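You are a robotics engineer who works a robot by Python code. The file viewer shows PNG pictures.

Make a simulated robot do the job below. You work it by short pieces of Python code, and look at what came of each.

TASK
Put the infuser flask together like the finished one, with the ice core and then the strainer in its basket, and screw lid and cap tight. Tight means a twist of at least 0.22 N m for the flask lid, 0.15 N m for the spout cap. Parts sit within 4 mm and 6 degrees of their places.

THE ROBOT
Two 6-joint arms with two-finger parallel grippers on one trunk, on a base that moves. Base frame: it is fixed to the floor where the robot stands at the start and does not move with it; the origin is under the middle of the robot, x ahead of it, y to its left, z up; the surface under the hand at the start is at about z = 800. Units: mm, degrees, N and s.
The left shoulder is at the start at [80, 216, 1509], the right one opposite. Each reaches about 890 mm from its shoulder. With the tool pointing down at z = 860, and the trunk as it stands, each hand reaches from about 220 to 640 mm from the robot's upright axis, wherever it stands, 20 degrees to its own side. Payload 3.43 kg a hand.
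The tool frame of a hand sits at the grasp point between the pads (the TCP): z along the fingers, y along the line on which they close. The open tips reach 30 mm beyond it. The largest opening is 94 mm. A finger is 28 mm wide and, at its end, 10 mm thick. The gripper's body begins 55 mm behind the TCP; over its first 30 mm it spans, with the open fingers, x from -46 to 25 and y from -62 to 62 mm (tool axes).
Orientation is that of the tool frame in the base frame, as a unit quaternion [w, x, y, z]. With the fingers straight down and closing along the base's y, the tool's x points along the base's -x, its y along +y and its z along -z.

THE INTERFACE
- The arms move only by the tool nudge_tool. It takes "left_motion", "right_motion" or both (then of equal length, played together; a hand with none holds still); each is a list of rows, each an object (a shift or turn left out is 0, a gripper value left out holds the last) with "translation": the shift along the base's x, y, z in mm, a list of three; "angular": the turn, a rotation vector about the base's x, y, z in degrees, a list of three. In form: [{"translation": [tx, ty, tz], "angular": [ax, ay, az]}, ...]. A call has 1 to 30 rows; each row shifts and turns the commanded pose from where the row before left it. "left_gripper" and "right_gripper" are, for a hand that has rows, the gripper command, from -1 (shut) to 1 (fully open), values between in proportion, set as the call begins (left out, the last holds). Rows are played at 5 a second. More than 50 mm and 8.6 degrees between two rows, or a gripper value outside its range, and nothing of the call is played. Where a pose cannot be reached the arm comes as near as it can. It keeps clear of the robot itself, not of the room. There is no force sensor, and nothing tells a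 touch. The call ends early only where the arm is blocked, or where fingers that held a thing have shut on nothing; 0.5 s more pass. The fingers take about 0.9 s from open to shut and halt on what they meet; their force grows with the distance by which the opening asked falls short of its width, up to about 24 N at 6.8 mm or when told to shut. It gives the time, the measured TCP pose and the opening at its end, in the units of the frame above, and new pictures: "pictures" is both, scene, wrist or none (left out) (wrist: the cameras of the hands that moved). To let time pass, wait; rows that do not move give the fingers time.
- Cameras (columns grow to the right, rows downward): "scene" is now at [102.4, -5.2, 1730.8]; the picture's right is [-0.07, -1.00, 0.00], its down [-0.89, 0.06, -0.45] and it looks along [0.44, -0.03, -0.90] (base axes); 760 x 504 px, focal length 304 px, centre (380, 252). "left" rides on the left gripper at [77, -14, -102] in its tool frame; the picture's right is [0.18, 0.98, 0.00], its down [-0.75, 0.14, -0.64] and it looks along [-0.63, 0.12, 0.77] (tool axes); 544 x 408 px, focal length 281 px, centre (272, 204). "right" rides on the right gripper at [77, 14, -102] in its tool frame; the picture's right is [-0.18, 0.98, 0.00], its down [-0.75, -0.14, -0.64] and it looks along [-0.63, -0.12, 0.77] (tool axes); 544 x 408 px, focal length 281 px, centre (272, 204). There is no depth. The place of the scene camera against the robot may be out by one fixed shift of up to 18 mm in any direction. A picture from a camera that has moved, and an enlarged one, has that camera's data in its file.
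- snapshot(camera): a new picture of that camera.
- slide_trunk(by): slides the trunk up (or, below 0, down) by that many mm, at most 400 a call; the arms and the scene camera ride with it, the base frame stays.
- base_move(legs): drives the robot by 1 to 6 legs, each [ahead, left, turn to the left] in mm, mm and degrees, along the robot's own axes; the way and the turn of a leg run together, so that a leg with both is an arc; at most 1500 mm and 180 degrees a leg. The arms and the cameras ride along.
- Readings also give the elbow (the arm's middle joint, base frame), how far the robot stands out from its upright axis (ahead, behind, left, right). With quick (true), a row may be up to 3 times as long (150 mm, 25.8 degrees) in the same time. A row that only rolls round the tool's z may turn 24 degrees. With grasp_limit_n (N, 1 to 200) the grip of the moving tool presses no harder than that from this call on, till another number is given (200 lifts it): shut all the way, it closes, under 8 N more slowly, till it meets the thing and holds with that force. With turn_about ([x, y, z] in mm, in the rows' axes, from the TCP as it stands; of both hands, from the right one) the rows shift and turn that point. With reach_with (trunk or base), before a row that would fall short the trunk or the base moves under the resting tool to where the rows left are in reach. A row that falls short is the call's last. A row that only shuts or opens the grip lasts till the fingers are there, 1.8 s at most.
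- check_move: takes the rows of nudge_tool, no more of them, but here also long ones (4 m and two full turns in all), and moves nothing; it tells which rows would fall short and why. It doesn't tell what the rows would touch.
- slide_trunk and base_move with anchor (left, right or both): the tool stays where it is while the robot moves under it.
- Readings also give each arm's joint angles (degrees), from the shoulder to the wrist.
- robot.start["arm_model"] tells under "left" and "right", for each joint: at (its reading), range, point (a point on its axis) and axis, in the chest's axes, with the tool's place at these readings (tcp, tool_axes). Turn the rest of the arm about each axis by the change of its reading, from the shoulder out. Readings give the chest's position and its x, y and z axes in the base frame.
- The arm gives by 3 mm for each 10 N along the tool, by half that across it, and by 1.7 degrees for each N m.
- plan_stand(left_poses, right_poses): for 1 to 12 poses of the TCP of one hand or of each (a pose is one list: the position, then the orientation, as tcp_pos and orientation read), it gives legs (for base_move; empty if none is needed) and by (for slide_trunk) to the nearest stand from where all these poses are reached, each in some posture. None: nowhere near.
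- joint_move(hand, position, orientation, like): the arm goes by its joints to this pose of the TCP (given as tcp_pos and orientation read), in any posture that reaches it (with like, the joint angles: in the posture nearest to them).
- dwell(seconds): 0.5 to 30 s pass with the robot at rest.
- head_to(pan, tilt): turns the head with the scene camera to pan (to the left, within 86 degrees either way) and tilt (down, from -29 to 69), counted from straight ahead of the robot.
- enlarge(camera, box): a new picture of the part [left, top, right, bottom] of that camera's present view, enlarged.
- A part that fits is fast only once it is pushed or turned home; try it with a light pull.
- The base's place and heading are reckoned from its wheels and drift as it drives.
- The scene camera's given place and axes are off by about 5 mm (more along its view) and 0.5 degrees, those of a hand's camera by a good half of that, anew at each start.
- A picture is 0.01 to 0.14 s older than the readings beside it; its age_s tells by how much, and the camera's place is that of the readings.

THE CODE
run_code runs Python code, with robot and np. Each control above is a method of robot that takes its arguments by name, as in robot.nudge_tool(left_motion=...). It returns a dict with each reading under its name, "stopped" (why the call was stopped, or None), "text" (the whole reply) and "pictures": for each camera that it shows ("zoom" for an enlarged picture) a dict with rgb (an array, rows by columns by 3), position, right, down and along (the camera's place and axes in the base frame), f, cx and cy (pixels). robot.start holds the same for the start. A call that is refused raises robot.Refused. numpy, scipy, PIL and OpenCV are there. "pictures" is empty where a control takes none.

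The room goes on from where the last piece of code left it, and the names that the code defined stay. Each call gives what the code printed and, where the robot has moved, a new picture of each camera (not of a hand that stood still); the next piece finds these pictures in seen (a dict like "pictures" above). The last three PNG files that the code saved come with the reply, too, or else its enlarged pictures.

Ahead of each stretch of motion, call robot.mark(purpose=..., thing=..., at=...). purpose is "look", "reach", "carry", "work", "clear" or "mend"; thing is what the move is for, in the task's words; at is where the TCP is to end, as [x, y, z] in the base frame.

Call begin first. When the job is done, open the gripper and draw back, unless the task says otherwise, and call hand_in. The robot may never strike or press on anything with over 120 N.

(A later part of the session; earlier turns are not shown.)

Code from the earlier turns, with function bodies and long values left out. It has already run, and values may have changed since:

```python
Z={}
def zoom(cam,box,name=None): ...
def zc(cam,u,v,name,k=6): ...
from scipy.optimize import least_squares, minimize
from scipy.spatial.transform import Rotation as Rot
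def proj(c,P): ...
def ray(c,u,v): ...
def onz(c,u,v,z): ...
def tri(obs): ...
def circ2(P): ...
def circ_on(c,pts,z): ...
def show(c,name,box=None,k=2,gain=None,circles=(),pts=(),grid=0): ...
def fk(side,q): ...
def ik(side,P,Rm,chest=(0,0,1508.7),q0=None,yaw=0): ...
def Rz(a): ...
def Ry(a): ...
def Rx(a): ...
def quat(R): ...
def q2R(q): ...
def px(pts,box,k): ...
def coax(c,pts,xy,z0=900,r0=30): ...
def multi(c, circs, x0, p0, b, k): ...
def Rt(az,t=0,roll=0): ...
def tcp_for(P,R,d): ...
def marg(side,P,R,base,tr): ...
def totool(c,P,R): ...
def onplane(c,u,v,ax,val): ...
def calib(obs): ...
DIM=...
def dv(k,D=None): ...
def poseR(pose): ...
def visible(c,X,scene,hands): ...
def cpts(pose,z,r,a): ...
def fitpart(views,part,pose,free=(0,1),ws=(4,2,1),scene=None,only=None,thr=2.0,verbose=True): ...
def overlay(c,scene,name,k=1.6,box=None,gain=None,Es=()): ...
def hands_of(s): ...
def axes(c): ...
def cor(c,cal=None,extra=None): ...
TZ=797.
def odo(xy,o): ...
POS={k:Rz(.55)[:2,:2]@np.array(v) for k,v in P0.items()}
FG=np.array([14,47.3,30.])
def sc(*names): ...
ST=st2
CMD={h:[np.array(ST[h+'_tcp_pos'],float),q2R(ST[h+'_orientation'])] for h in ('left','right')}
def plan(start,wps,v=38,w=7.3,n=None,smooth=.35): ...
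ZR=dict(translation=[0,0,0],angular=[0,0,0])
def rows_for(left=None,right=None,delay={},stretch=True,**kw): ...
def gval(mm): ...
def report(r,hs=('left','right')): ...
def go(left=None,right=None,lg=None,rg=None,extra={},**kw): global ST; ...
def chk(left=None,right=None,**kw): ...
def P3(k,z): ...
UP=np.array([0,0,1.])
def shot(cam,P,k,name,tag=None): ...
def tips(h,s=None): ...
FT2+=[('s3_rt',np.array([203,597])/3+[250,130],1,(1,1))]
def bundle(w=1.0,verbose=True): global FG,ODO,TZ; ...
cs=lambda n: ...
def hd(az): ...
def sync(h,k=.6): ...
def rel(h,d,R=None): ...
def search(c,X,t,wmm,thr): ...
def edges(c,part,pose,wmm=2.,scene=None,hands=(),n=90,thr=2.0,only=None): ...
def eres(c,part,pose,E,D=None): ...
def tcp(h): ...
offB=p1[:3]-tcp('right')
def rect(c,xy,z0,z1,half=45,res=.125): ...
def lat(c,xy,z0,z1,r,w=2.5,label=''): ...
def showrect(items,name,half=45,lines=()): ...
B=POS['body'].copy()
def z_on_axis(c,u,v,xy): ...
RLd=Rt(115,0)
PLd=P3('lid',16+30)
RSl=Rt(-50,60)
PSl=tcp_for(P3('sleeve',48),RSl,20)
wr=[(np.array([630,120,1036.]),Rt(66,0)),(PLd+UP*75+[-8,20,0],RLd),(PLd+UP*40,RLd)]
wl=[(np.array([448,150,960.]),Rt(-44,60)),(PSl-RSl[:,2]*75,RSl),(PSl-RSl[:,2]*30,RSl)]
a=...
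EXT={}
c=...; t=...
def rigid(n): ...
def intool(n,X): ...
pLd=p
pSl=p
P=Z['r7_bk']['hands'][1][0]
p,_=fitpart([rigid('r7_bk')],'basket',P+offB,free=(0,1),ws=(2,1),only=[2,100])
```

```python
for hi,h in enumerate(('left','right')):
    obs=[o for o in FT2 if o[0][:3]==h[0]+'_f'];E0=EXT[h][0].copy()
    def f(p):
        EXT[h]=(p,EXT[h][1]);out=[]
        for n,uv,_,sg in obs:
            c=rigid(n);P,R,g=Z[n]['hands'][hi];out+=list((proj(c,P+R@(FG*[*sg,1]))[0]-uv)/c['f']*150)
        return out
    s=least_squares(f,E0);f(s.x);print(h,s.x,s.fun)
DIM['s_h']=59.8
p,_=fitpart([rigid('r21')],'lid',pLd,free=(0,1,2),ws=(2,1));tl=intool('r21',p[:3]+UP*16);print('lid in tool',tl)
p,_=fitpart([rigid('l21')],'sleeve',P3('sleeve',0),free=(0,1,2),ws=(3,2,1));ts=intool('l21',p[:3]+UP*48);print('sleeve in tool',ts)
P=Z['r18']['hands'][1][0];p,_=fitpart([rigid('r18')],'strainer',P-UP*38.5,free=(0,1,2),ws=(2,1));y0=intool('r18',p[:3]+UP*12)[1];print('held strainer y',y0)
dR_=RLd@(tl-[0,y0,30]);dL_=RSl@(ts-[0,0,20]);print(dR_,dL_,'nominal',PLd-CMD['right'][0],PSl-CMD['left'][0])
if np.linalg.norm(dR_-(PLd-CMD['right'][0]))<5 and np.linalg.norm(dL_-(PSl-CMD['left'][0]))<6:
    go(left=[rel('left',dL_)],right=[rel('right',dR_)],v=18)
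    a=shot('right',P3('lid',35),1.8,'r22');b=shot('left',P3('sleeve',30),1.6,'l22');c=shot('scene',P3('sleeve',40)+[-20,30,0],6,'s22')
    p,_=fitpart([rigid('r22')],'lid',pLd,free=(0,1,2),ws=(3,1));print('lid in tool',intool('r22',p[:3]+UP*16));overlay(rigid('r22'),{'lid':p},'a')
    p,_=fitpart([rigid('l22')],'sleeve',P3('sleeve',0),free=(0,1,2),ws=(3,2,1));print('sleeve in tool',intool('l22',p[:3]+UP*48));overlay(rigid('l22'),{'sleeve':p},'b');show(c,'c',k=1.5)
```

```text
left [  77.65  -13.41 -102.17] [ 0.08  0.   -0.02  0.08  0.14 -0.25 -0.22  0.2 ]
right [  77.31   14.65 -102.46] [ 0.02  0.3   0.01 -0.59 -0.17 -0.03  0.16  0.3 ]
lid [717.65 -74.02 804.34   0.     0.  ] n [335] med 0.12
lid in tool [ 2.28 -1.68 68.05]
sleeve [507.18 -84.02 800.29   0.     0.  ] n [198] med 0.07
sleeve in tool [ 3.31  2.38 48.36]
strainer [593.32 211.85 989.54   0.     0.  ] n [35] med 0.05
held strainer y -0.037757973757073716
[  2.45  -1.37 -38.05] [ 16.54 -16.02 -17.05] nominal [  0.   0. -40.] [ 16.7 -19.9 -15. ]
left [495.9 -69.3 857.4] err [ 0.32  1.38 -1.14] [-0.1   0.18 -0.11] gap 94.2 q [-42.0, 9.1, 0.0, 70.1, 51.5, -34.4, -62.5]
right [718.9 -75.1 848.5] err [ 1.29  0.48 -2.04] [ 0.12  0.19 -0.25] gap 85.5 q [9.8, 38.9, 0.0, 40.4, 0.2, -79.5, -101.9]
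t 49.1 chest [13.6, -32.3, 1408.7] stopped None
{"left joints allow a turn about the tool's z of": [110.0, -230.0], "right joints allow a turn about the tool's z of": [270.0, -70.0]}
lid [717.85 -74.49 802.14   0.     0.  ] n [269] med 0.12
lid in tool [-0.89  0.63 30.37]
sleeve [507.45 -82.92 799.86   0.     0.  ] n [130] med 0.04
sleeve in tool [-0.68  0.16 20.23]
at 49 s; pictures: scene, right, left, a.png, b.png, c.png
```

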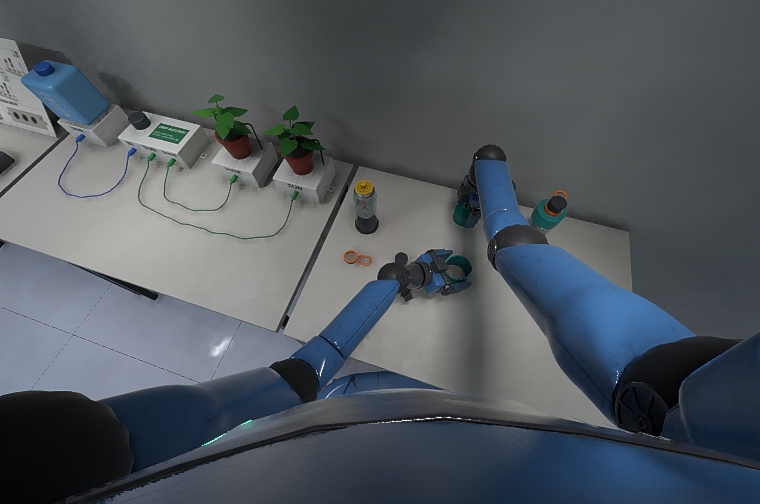

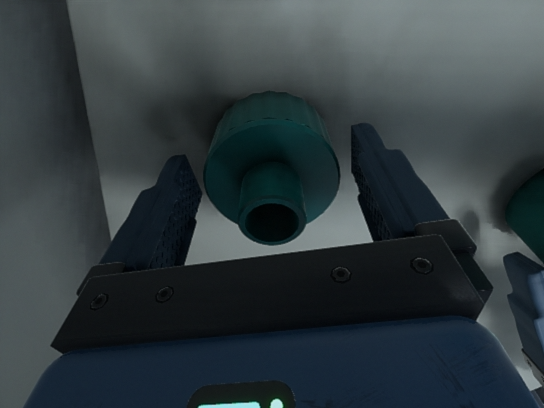

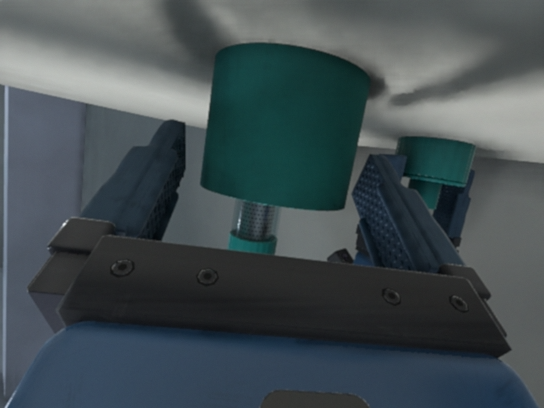

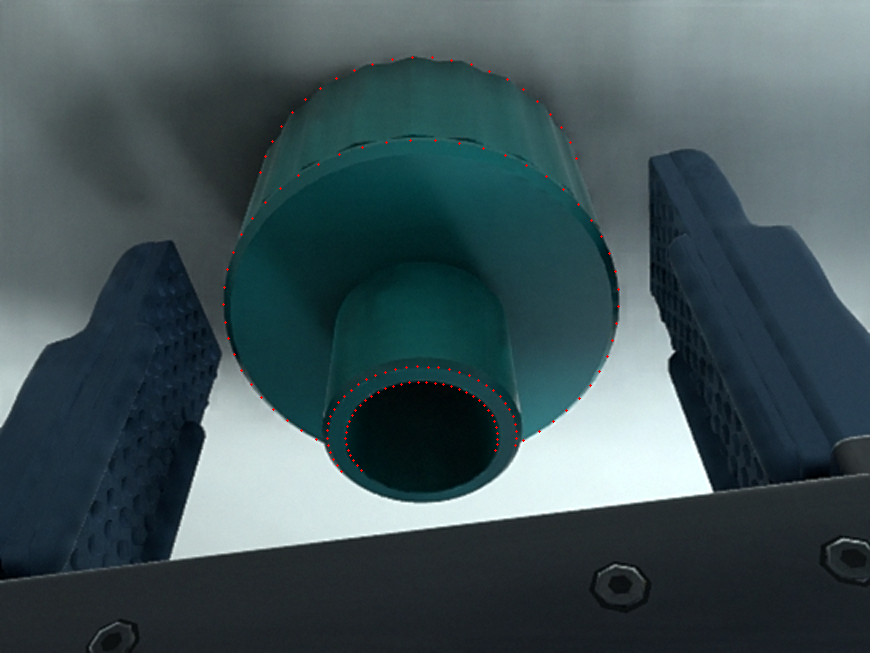

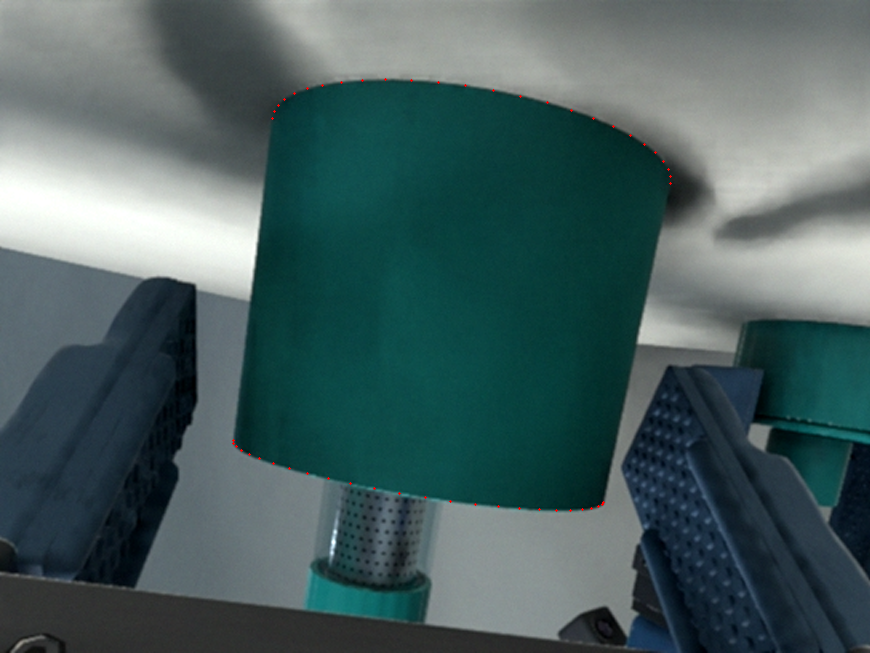

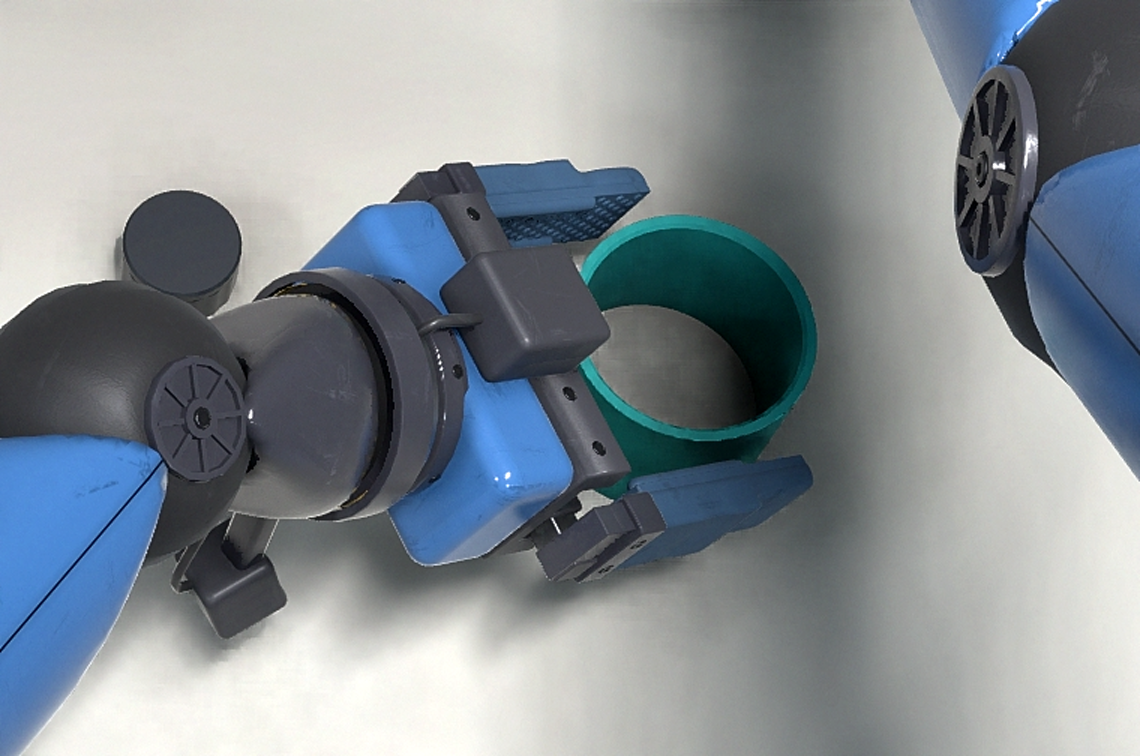

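```python
def raw(left=None,right=None,lg=None,rg=None,**extra):
    global ST
    a={}
    for h,rows in (('left',left),('right',right)):
        if rows is not None: a[h+'_motion']=rows
    if lg is not None: a['left_gripper']=gval(lg)
    if rg is not None: a['right_gripper']=gval(rg)
    r=robot.nudge_tool(**a,**extra);ST=r
    for h,rows in (('left',left),('right',right)):
        for w in rows or []:
            CMD[h]=[CMD[h][0]+w['translation'],Rot.from_rotvec(np.radians(w['angular'])).as_matrix()@CMD[h][1]]
    report(r,[h for h,x in (('left',left),('right',right)) if x is not None])
    if r['stopped']: print(r['text'])
    return r
def row(t=(0,0,0),a=(0,0,0)): return dict(translation=[float(x) for x in t],angular=[float(x) for x in a])
raw(left=[ZR]*4,right=[row(RLd@[-.8,.4,0])]+[ZR]*3,lg=0,rg=0)
shot('right',P3('lid',35),1.8,'r23');shot('left',P3('sleeve',30),1.6,'l23');c=shot('scene',P3('sleeve',40),6,'s23')
p,_=fitpart([rigid('r23')],'lid',pLd,free=(0,1,2),ws=(3,1));TL=intool('r23',p[:3]);print('lid in tool',TL)
p,_=fitpart([rigid('l23')],'sleeve',[507.4,-83,800],free=(0,1,2),ws=(3,2,1));TS=intool('l23',p[:3]);print('sleeve in tool',intool('l23',p[:3]+UP*48));fitpart([c],'sleeve',P3('sleeve',0))
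if 72<ST['left_finger_gap']<78:
    RS2=Rt(-45,60);PSv=np.r_[B+[.7,1.8],977.]-RS2@TS
    wl=[rel('left',[-5,15,45]),(PSv+[-60,-130,30],Rt(-47,60)),(PSv+[-25,-60,38],RS2),(PSv+UP*36,RS2),(PSv,RS2)]
    a,_=rows_for(left=wl,smooth=.25);t=robot.check_move(**a)['text'];print(t)
    if 'every row' in t:
        robot.mark(purpose='carry',thing='sleeve',at=(PSv-UP*166).round(1).tolist())
        go(left=wl[:-1],smooth=.3)
        b=shot('left',np.r_[B,1005],1.5,'l24');c=shot('scene',P3('body',190),6,'s24')
        for v in (b,c):
            lat(v,B,1025,1045,37.9,w=7,label='sleeve');lat(v,B,977,984,24.4,w=5 if v is b else 1.5,label='collar')
        showrect([(b,B,950,1080),(c,B,950,1080)],'a',half=50,lines=(24.4,37.9))
```

```text
left [496.9 -70.5 858.5] err [ 1.32  0.18 -0.04] [-0.1   0.18 -0.11] gap 73.5 q [-41.9, 9.1, 0.0, 70.1, 51.6, -34.6, -62.5]
right [717.6 -75.8 848.5] err [ 0.69 -0.77 -2.04] [0.09 0.35 0.  ] gap 67.8 q [9.7, 38.8, 0.0, 40.6, 0.1, -79.5, -102.1]
t 50.6 chest [14.3, -33.0, 1408.9] stopped None
{"left joints allow a turn about the tool's z of": [110.0, -230.0], "right joints allow a turn about the tool's z of": [270.0, -70.0]}
lid [717.38 -75.98 803.04   0.     0.  ] n [205] med 0.13
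lid in tool [ 0.25  0.05 45.46]
sleeve [507.88 -83.98 800.39   0.     0.  ] n [96] med 0.04
sleeve in tool [ 0.04 -0.18 20.11]
sleeve [506.19 -86.75 802.59   0.     0.  ] n [136] med 0.18
every row is in reach
left [ 583.   225.9 1070.7] err [ 1.79  0.49 -0.39] [-0.14  0.15 -0.07] gap 73.5 q [-3.7, 21.8, 0.0, 90.6, 52.1, -80.8, -57.2]
t 53.6 chest [14.6, -32.7, 1408.9] stopped None
{"left joints allow a turn about the tool's z of": [110.0, -230.0]}
sleeve left z 1025 1045 centre -0.40 r 37.62 dir [-0.62 -0.78]
collar left z 977 984 centre -0.59 r 24.06 dir [-0.62 -0.78]
sleeve scene z 1025 1045 centre -1.46 r 39.69 dir [ 0.39 -0.92]
collar scene z 977 984 centre 0.29 r 25.56 dir [ 0.39 -0.92]
at 54 s; pictures: scene, right, left, a.png
```

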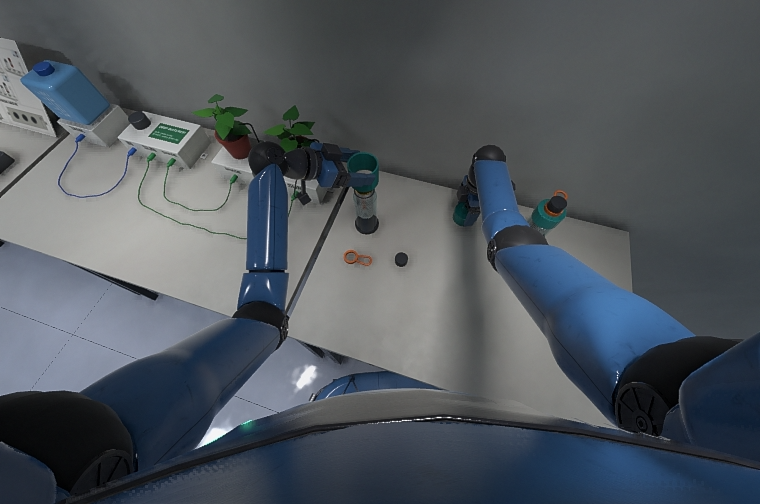

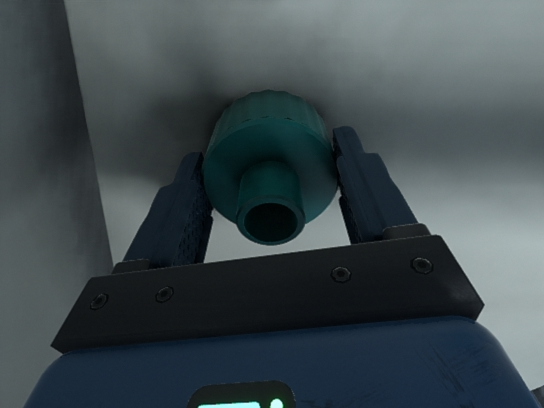

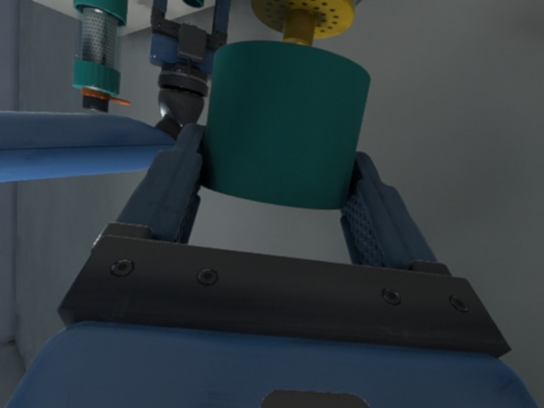

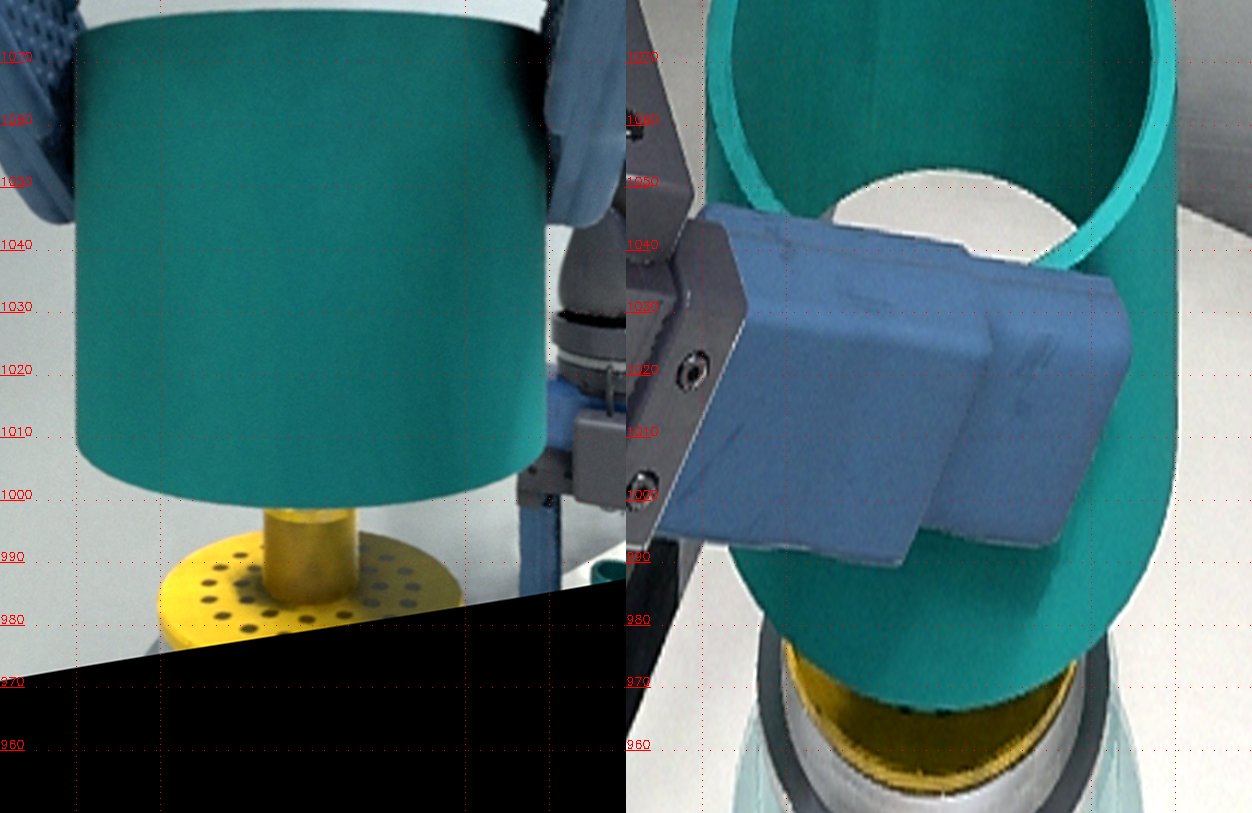

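```python
go(left=[rel('left',[-.5,.55,-55])],v=18)
def slv(n,zb):
    b=shot('left',np.r_[B,zb+5],1.5,'l'+n);c=shot('scene',np.r_[B,zb-10],6,'s'+n)
    lat(b,B,zb,zb+12,37.9,w=3,label='sleeve lo');lat(b,B,zb+14,zb+26,37.9,w=3,label='sleeve mid');lat(b,B,zb-28,zb-16,33.1,w=3,label='tube')
    lat(c,B,zb+55,zb+63,37.9,w=2.5,label='sleeve top');lat(c,B,845,max(zb-40,855),33.1,w=1.8,label='tube')
    p,_=fitpart([c],'sleeve',np.r_[B,zb],free=(0,1,2,3,4),ws=(2,1,.6));fitpart([c],'body',P3('body',0),only=[0,1],ws=(2,1),scene={'sleeve':p})
    showrect([(b,B,zb-55,zb+75),(c,B,zb-55,zb+75)],'a',half=50,lines=(33.1,37.9))
slv('25',959)
```

```text
left [ 581.1  227.5 1016.2] err [0.39 1.54 0.11] [-0.19 -0.11 -0.16] gap 73.5 q [-3.5, 20.0, 0.0, 83.5, 53.7, -75.5, -64.6]
t 55.8 chest [14.6, -32.8, 1408.9] stopped None
{"left joints allow a turn about the tool's z of": [100.0, -230.0]}
sleeve lo left z 959 971 centre -0.90 r 39.12 dir [-0.63 -0.78]
sleeve mid left z 973 985 centre -2.21 r 37.81 dir [-0.63 -0.78]
tube left z 931 943 centre -1.48 r 32.88 dir [-0.63 -0.78]
sleeve top scene z 1014 1022 centre -1.40 r 37.75 dir [ 0.39 -0.92]
tube scene z 845 919 centre 0.04 r 32.94 dir [ 0.39 -0.92]
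sleeve [594.61 213.55 956.9    0.35  -1.  ] n [186] med 0.12
body [592.68 211.49 802.59   0.     0.  ] n [81] med 0.11
at 56 s; pictures: scene, left, a.png
```

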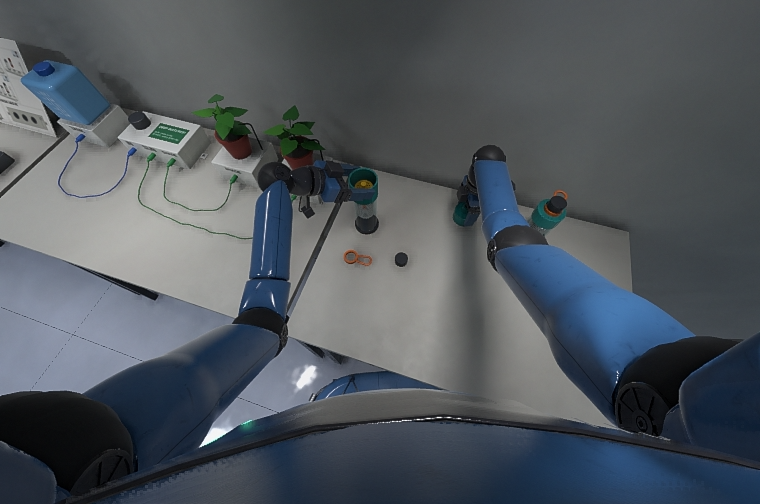

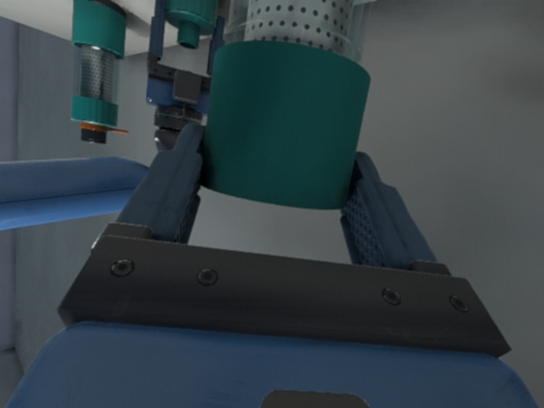

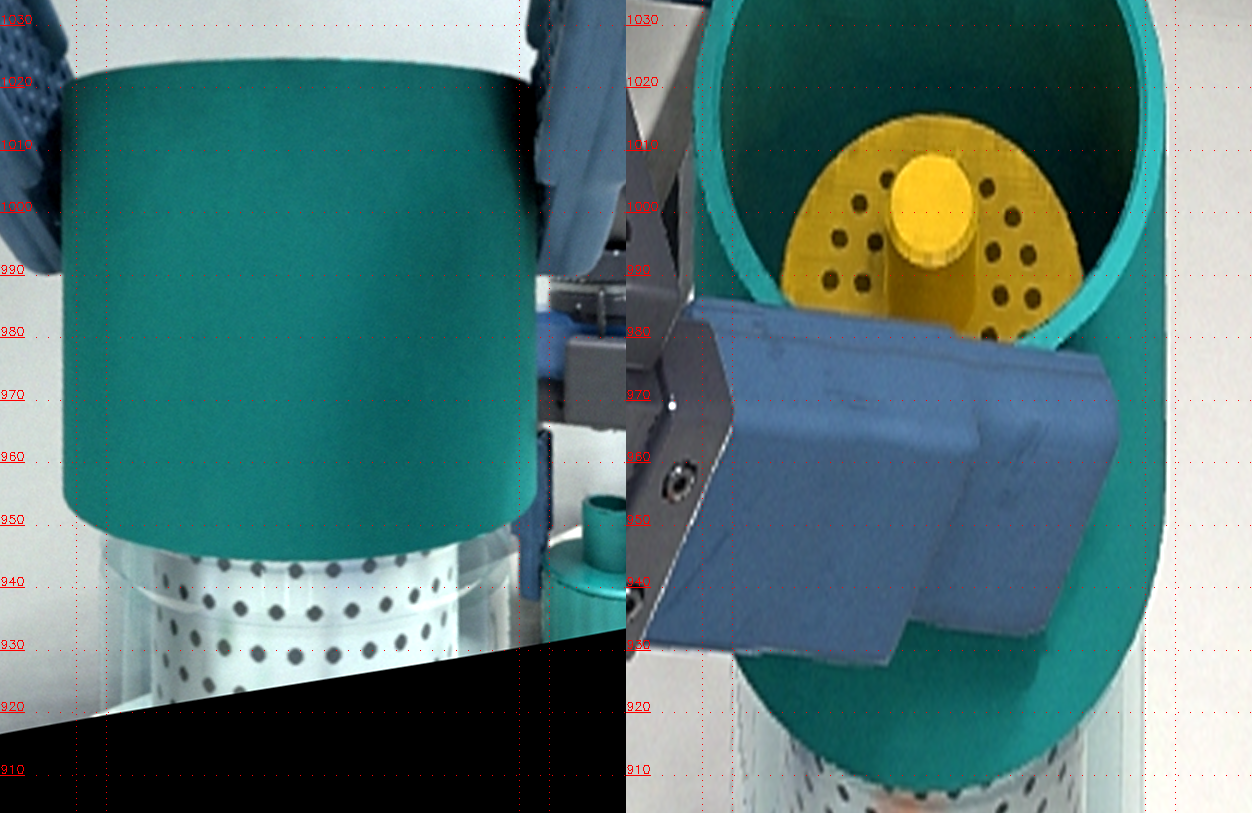

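```python
raw(left=[row([.23,-1.2,-1.5]),row([0,0,-2]),row([0,0,-2]),row([0,0,-2]),row([0,0,-1.5])])
slv('26',950)
```

```text
left [ 580.7  225.7 1008.3] err [-0.24  0.94  1.21] [-0.19 -0.11 -0.16] gap 73.5 q [-3.7, 19.8, 0.0, 82.3, 53.9, -74.5, -65.7]
t 57.1 chest [14.6, -32.8, 1408.9] stopped None
{"left joints allow a turn about the tool's z of": [100.0, -230.0]}
sleeve lo left z 950 962 centre -0.77 r 39.25 dir [-0.63 -0.78]
sleeve mid left z 964 976 centre -1.90 r 38.12 dir [-0.63 -0.78]
tube left z 922 934 centre -0.23 r 31.25 dir [-0.63 -0.78]
sleeve top scene z 1005 1013 centre 0.16 r 37.69 dir [ 0.39 -0.92]
tube scene z 845 910 centre 0.10 r 32.88 dir [ 0.39 -0.92]
sleeve [595.33 212.04 948.91   0.24  -1.16] n [195] med 0.11
body [592.79 211.44 802.59   0.     0.  ] n [82] med 0.11
at 57 s; pictures: scene, left, a.png
```

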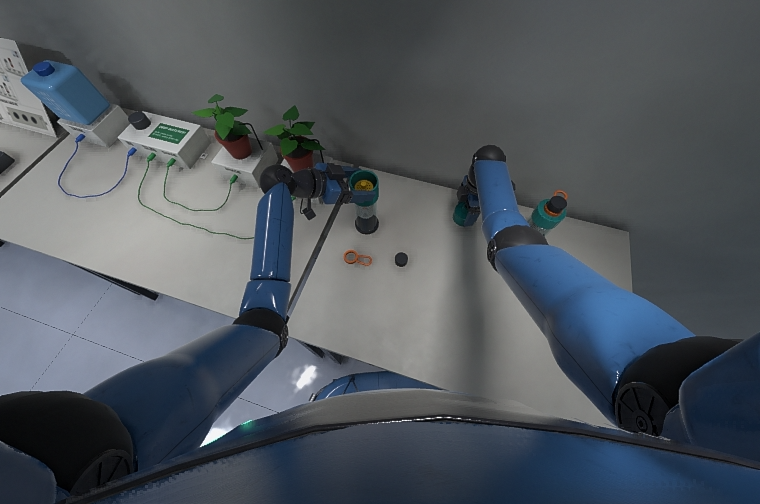

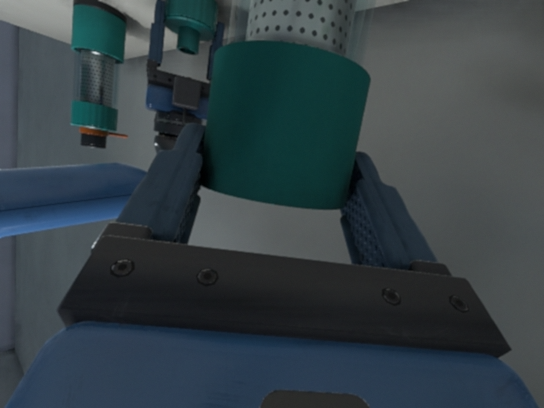

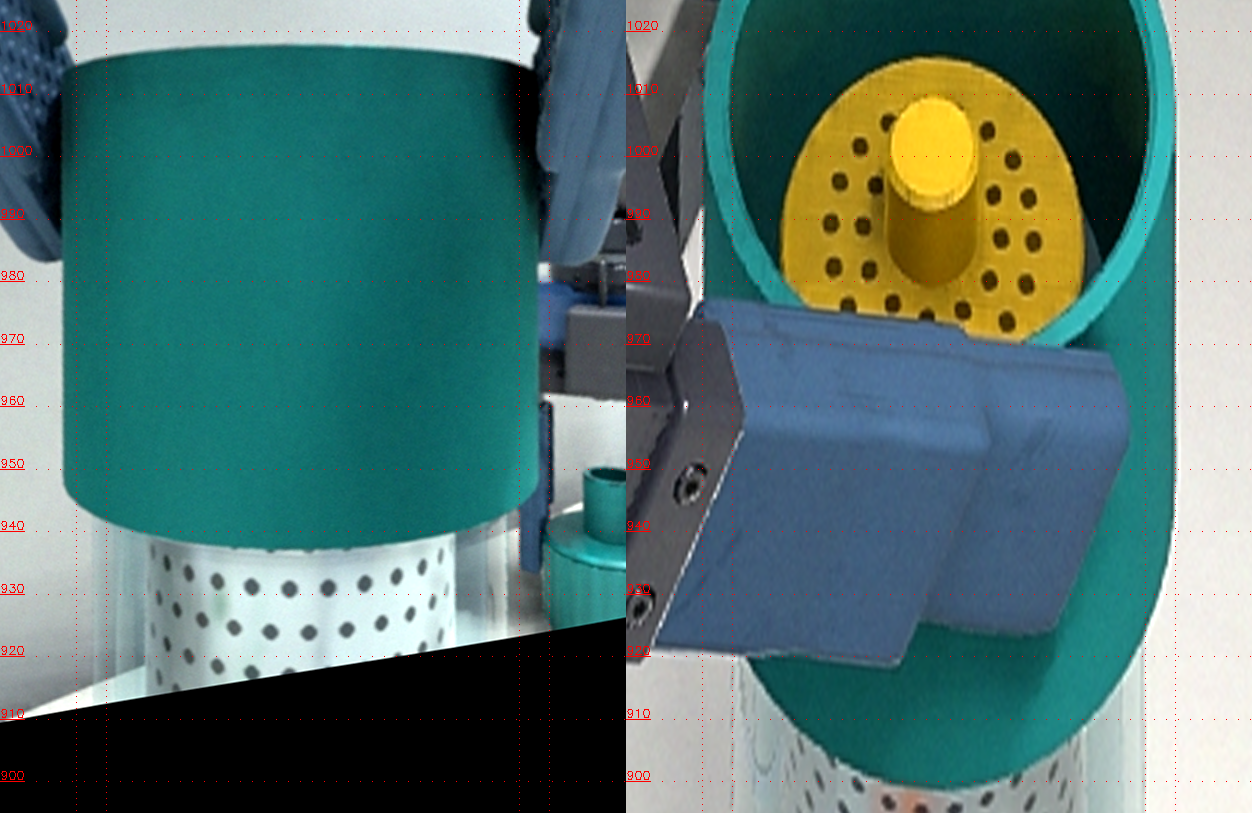

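```python
raw(left=[row([0,.15,-2]),row([0,0,-3]),row([0,0,-3])])
ez=tcp('left')[2]-CMD['left'][0][2];print(ez)
if ez<2.5:
    go(left=[rel('left',[0,0,-60])],v=14)
    slv('27',882)
else: slv('27',942)
```

```text
left [581.8 226.  998.5] err [ 0.86  1.09 -0.59] [-0.19 -0.11 -0.16] gap 73.5 q [-3.7, 19.7, 0.0, 80.9, 54.3, -73.7, -66.9]
t 58.1 chest [14.5, -32.9, 1408.9] stopped None
{"left joints allow a turn about the tool's z of": [100.0, -240.0]}
-0.5941851605525699
left [581.1 225.5 939.7] err [0.16 0.59 0.61] [-0.12 -0.07  0.02] gap 73.5 q [-3.8, 20.0, 0.0, 69.7, 57.4, -67.4, -76.5]
t 59.8 chest [14.5, -32.9, 1408.9] stopped None
{"left joints allow a turn about the tool's z of": [90.0, -240.0]}
sleeve lo left z 882 894 centre -0.90 r 37.88 dir [-0.62 -0.78]
sleeve mid left z 896 908 centre 0.35 r 39.12 dir [-0.62 -0.78]
tube left z 854 866 centre -0.98 r 33.38 dir [-0.62 -0.78]
sleeve top scene z 937 945 centre 0.54 r 37.69 dir [ 0.39 -0.92]
tube scene z 845 855 centre -0.77 r 34.12 dir [ 0.39 -0.92]
sleeve [594.   211.14 881.66   0.29  -0.65] n [178] med 0.13
body [592.98 211.27 802.59   0.     0.  ] n [59] med 0.02
at 60 s; pictures: scene, left, a.png
```

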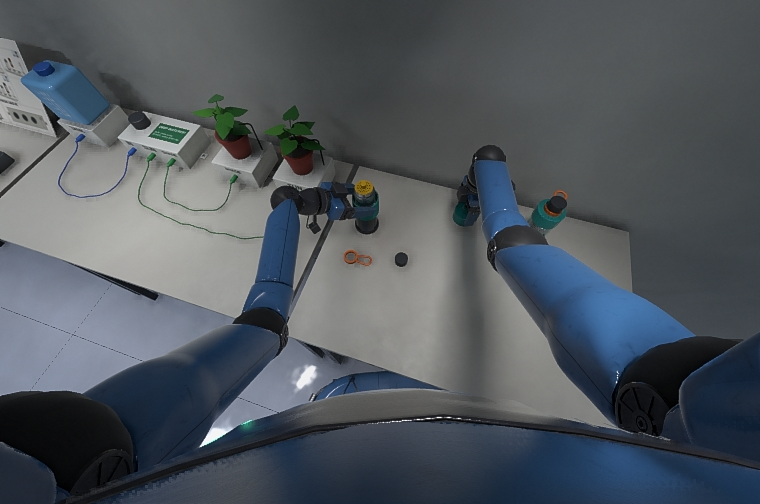

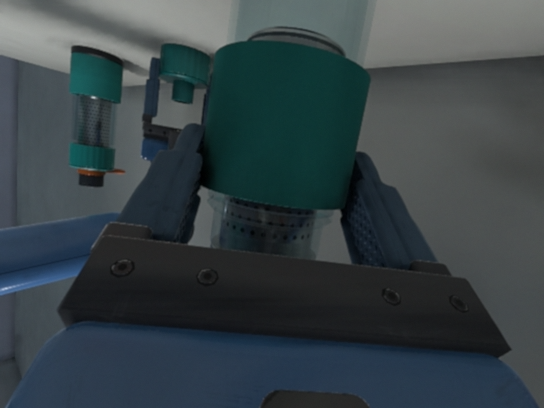

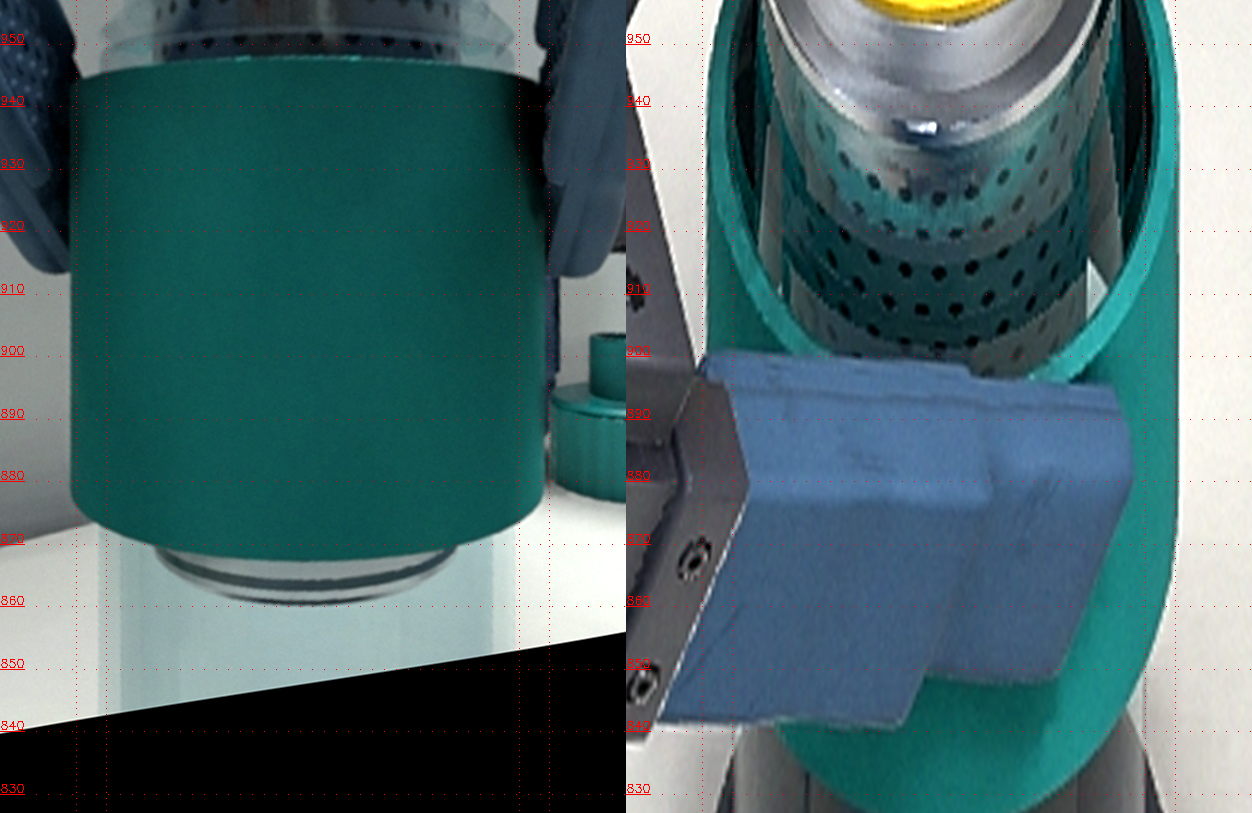

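```python
go(left=[rel('left',[-.1,.3,-72])],v=16)
slv('28',811)
```

```text
left [580.8 227.9 870.5] err [-0.04  2.69  3.41] [-0.18 -0.21  0.01] gap 73.5 q [-3.6, 23.9, 0.0, 50.6, 64.2, -60.1, -91.4]
t 61.5 chest [13.0, -33.6, 1408.5] stopped None
{"left joints allow a turn about the tool's z of": [80.0, -260.0]}
sleeve lo left z 811 823 centre -1.15 r 37.62 dir [-0.62 -0.78]
sleeve mid left z 825 837 centre -1.15 r 37.62 dir [-0.62 -0.78]
tube left z 783 795 centre -0.41 r 35.56 dir [-0.62 -0.78]
sleeve top scene z 866 874 centre -0.52 r 37.75 dir [ 0.39 -0.92]
tube scene z 845 855 centre -0.02 r 31.38 dir [ 0.39 -0.92]
sleeve [593.93 212.17 811.83  -0.15   0.02] n [203] med 0.18
body [592.9  211.31 802.59   0.     0.  ] n [33] med 0.04
at 61 s; pictures: scene, left, a.png
```

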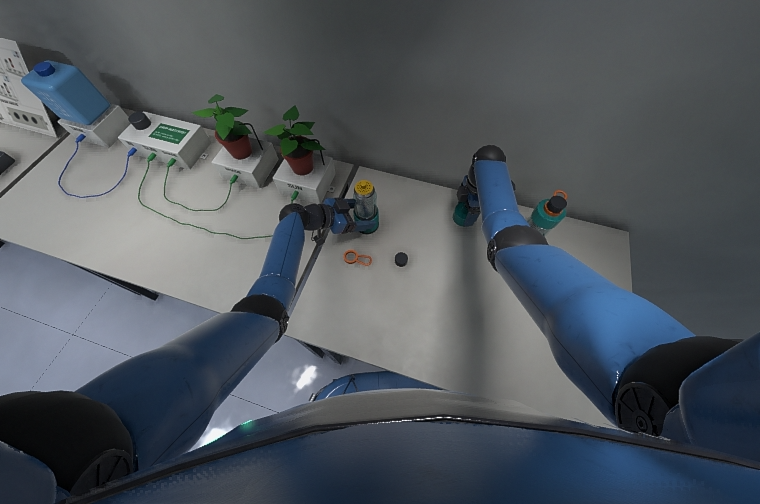

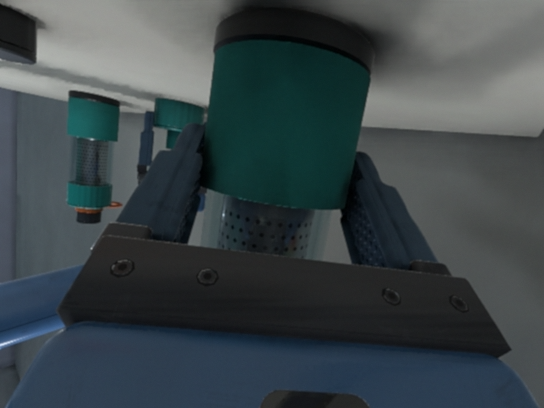

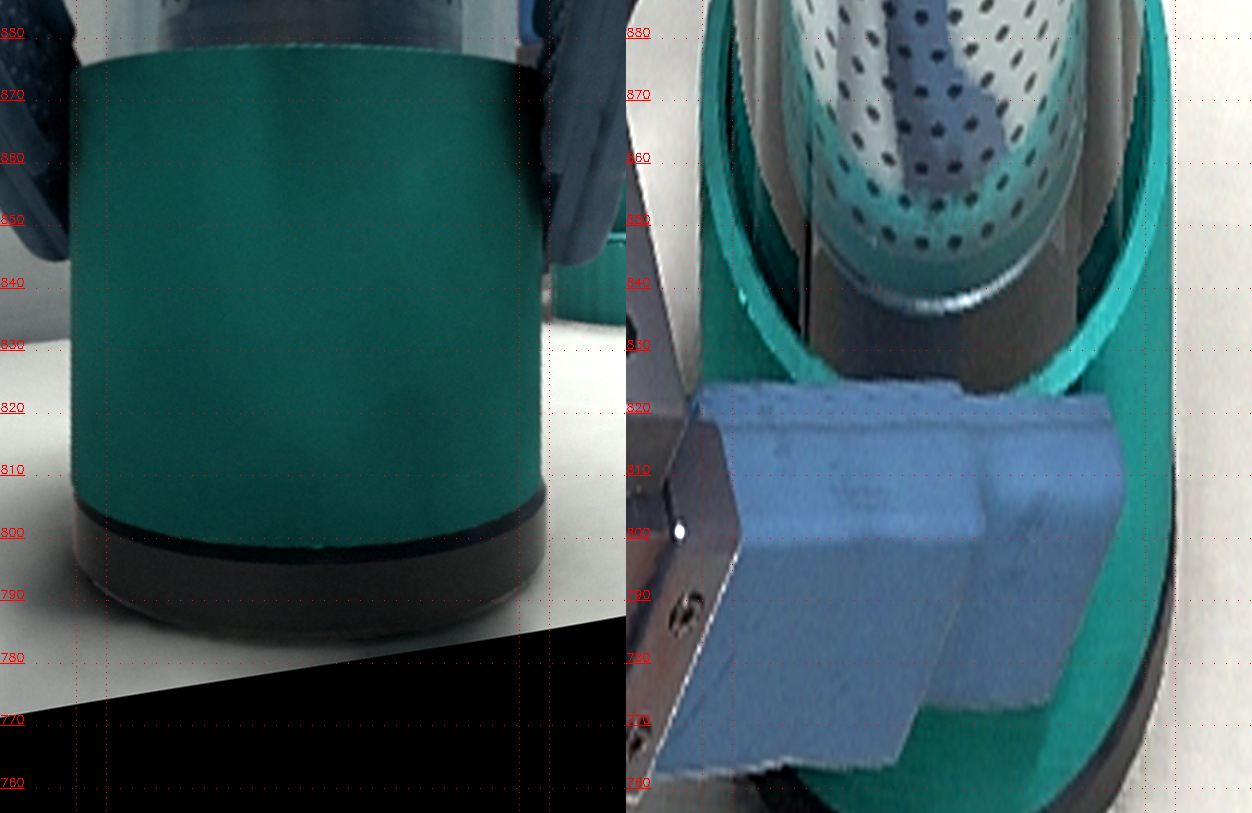

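```python
RH=Rt(-45,78);PH=np.r_[CMD['left'][0][:2]+[-.1,.3],896.5]
robot.mark(purpose='reach',thing='flask body (hold it for screwing)',at=PH.round(1).tolist())
a,_=rows_for(left=[(PH,RH)]);t=robot.check_move(**a)['text'];print(t)
if 'every row' in t:
    go(left=[(PH,RH)],lg=88,delay={'left':3})
    b=shot('left',P3('body',70),1.3,'l29');c=shot('scene',P3('body',110),6,'s29')
    k,e=lat(rigid('l29'),B,880,905,33.1,w=3,label='tube');k2,e=lat(rigid('l29'),B,830,860,37.8,w=3,label='sleeve');print('tube in tool',intool('l29',np.r_[B+k*e,893]))
    fitpart([c],'sleeve',np.r_[B,811.5],free=(0,1,2),ws=(2,1,.6));fitpart([c],'body',P3('body',0),only=[0],ws=(2,1));fitpart([c],'strainer',np.r_[B,980],free=(0,1,2),ws=(2,1,.6))
    showrect([(b,B,780,940),(c,B,860,1020)],'a',half=50,lines=(33.1,37.9))
    c=shot('scene',[660,400,1020],5,'s29p');show(c,'b',k=1.4,grid=50)
    show(Z['r7_bk'],'c',k=2,grid=50)
```

```text
every row is in reach
left [580.1 226.  895.6] err [-0.64  0.49 -0.9 ] [-0.15  0.08  0.39] gap 87.4 q [-1.2, 25.1, 0.0, 42.1, 87.5, -63.7, -109.5]
t 64.1 chest [14.8, -32.6, 1408.2] stopped None
{"left joints allow a turn about the tool's z of": [60.0, -280.0]}
tube left z 880 905 centre -2.04 r 33.44 dir [-0.61 -0.79]
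sleeve left z 830 860 centre -1.30 r 39.38 dir [-0.61 -0.79]
tube in tool [-1.43  0.49 19.28]
sleeve [593.58 212.09 812.77   0.     0.  ] n [183] med 0.14
body [592.94 211.33 802.59   0.     0.  ] n [34] med 0.02
strainer [593.33 212.65 978.6    0.     0.  ] n [157] med 0.11
at 64 s; pictures: scene, left, a.png, b.png, c.png
```

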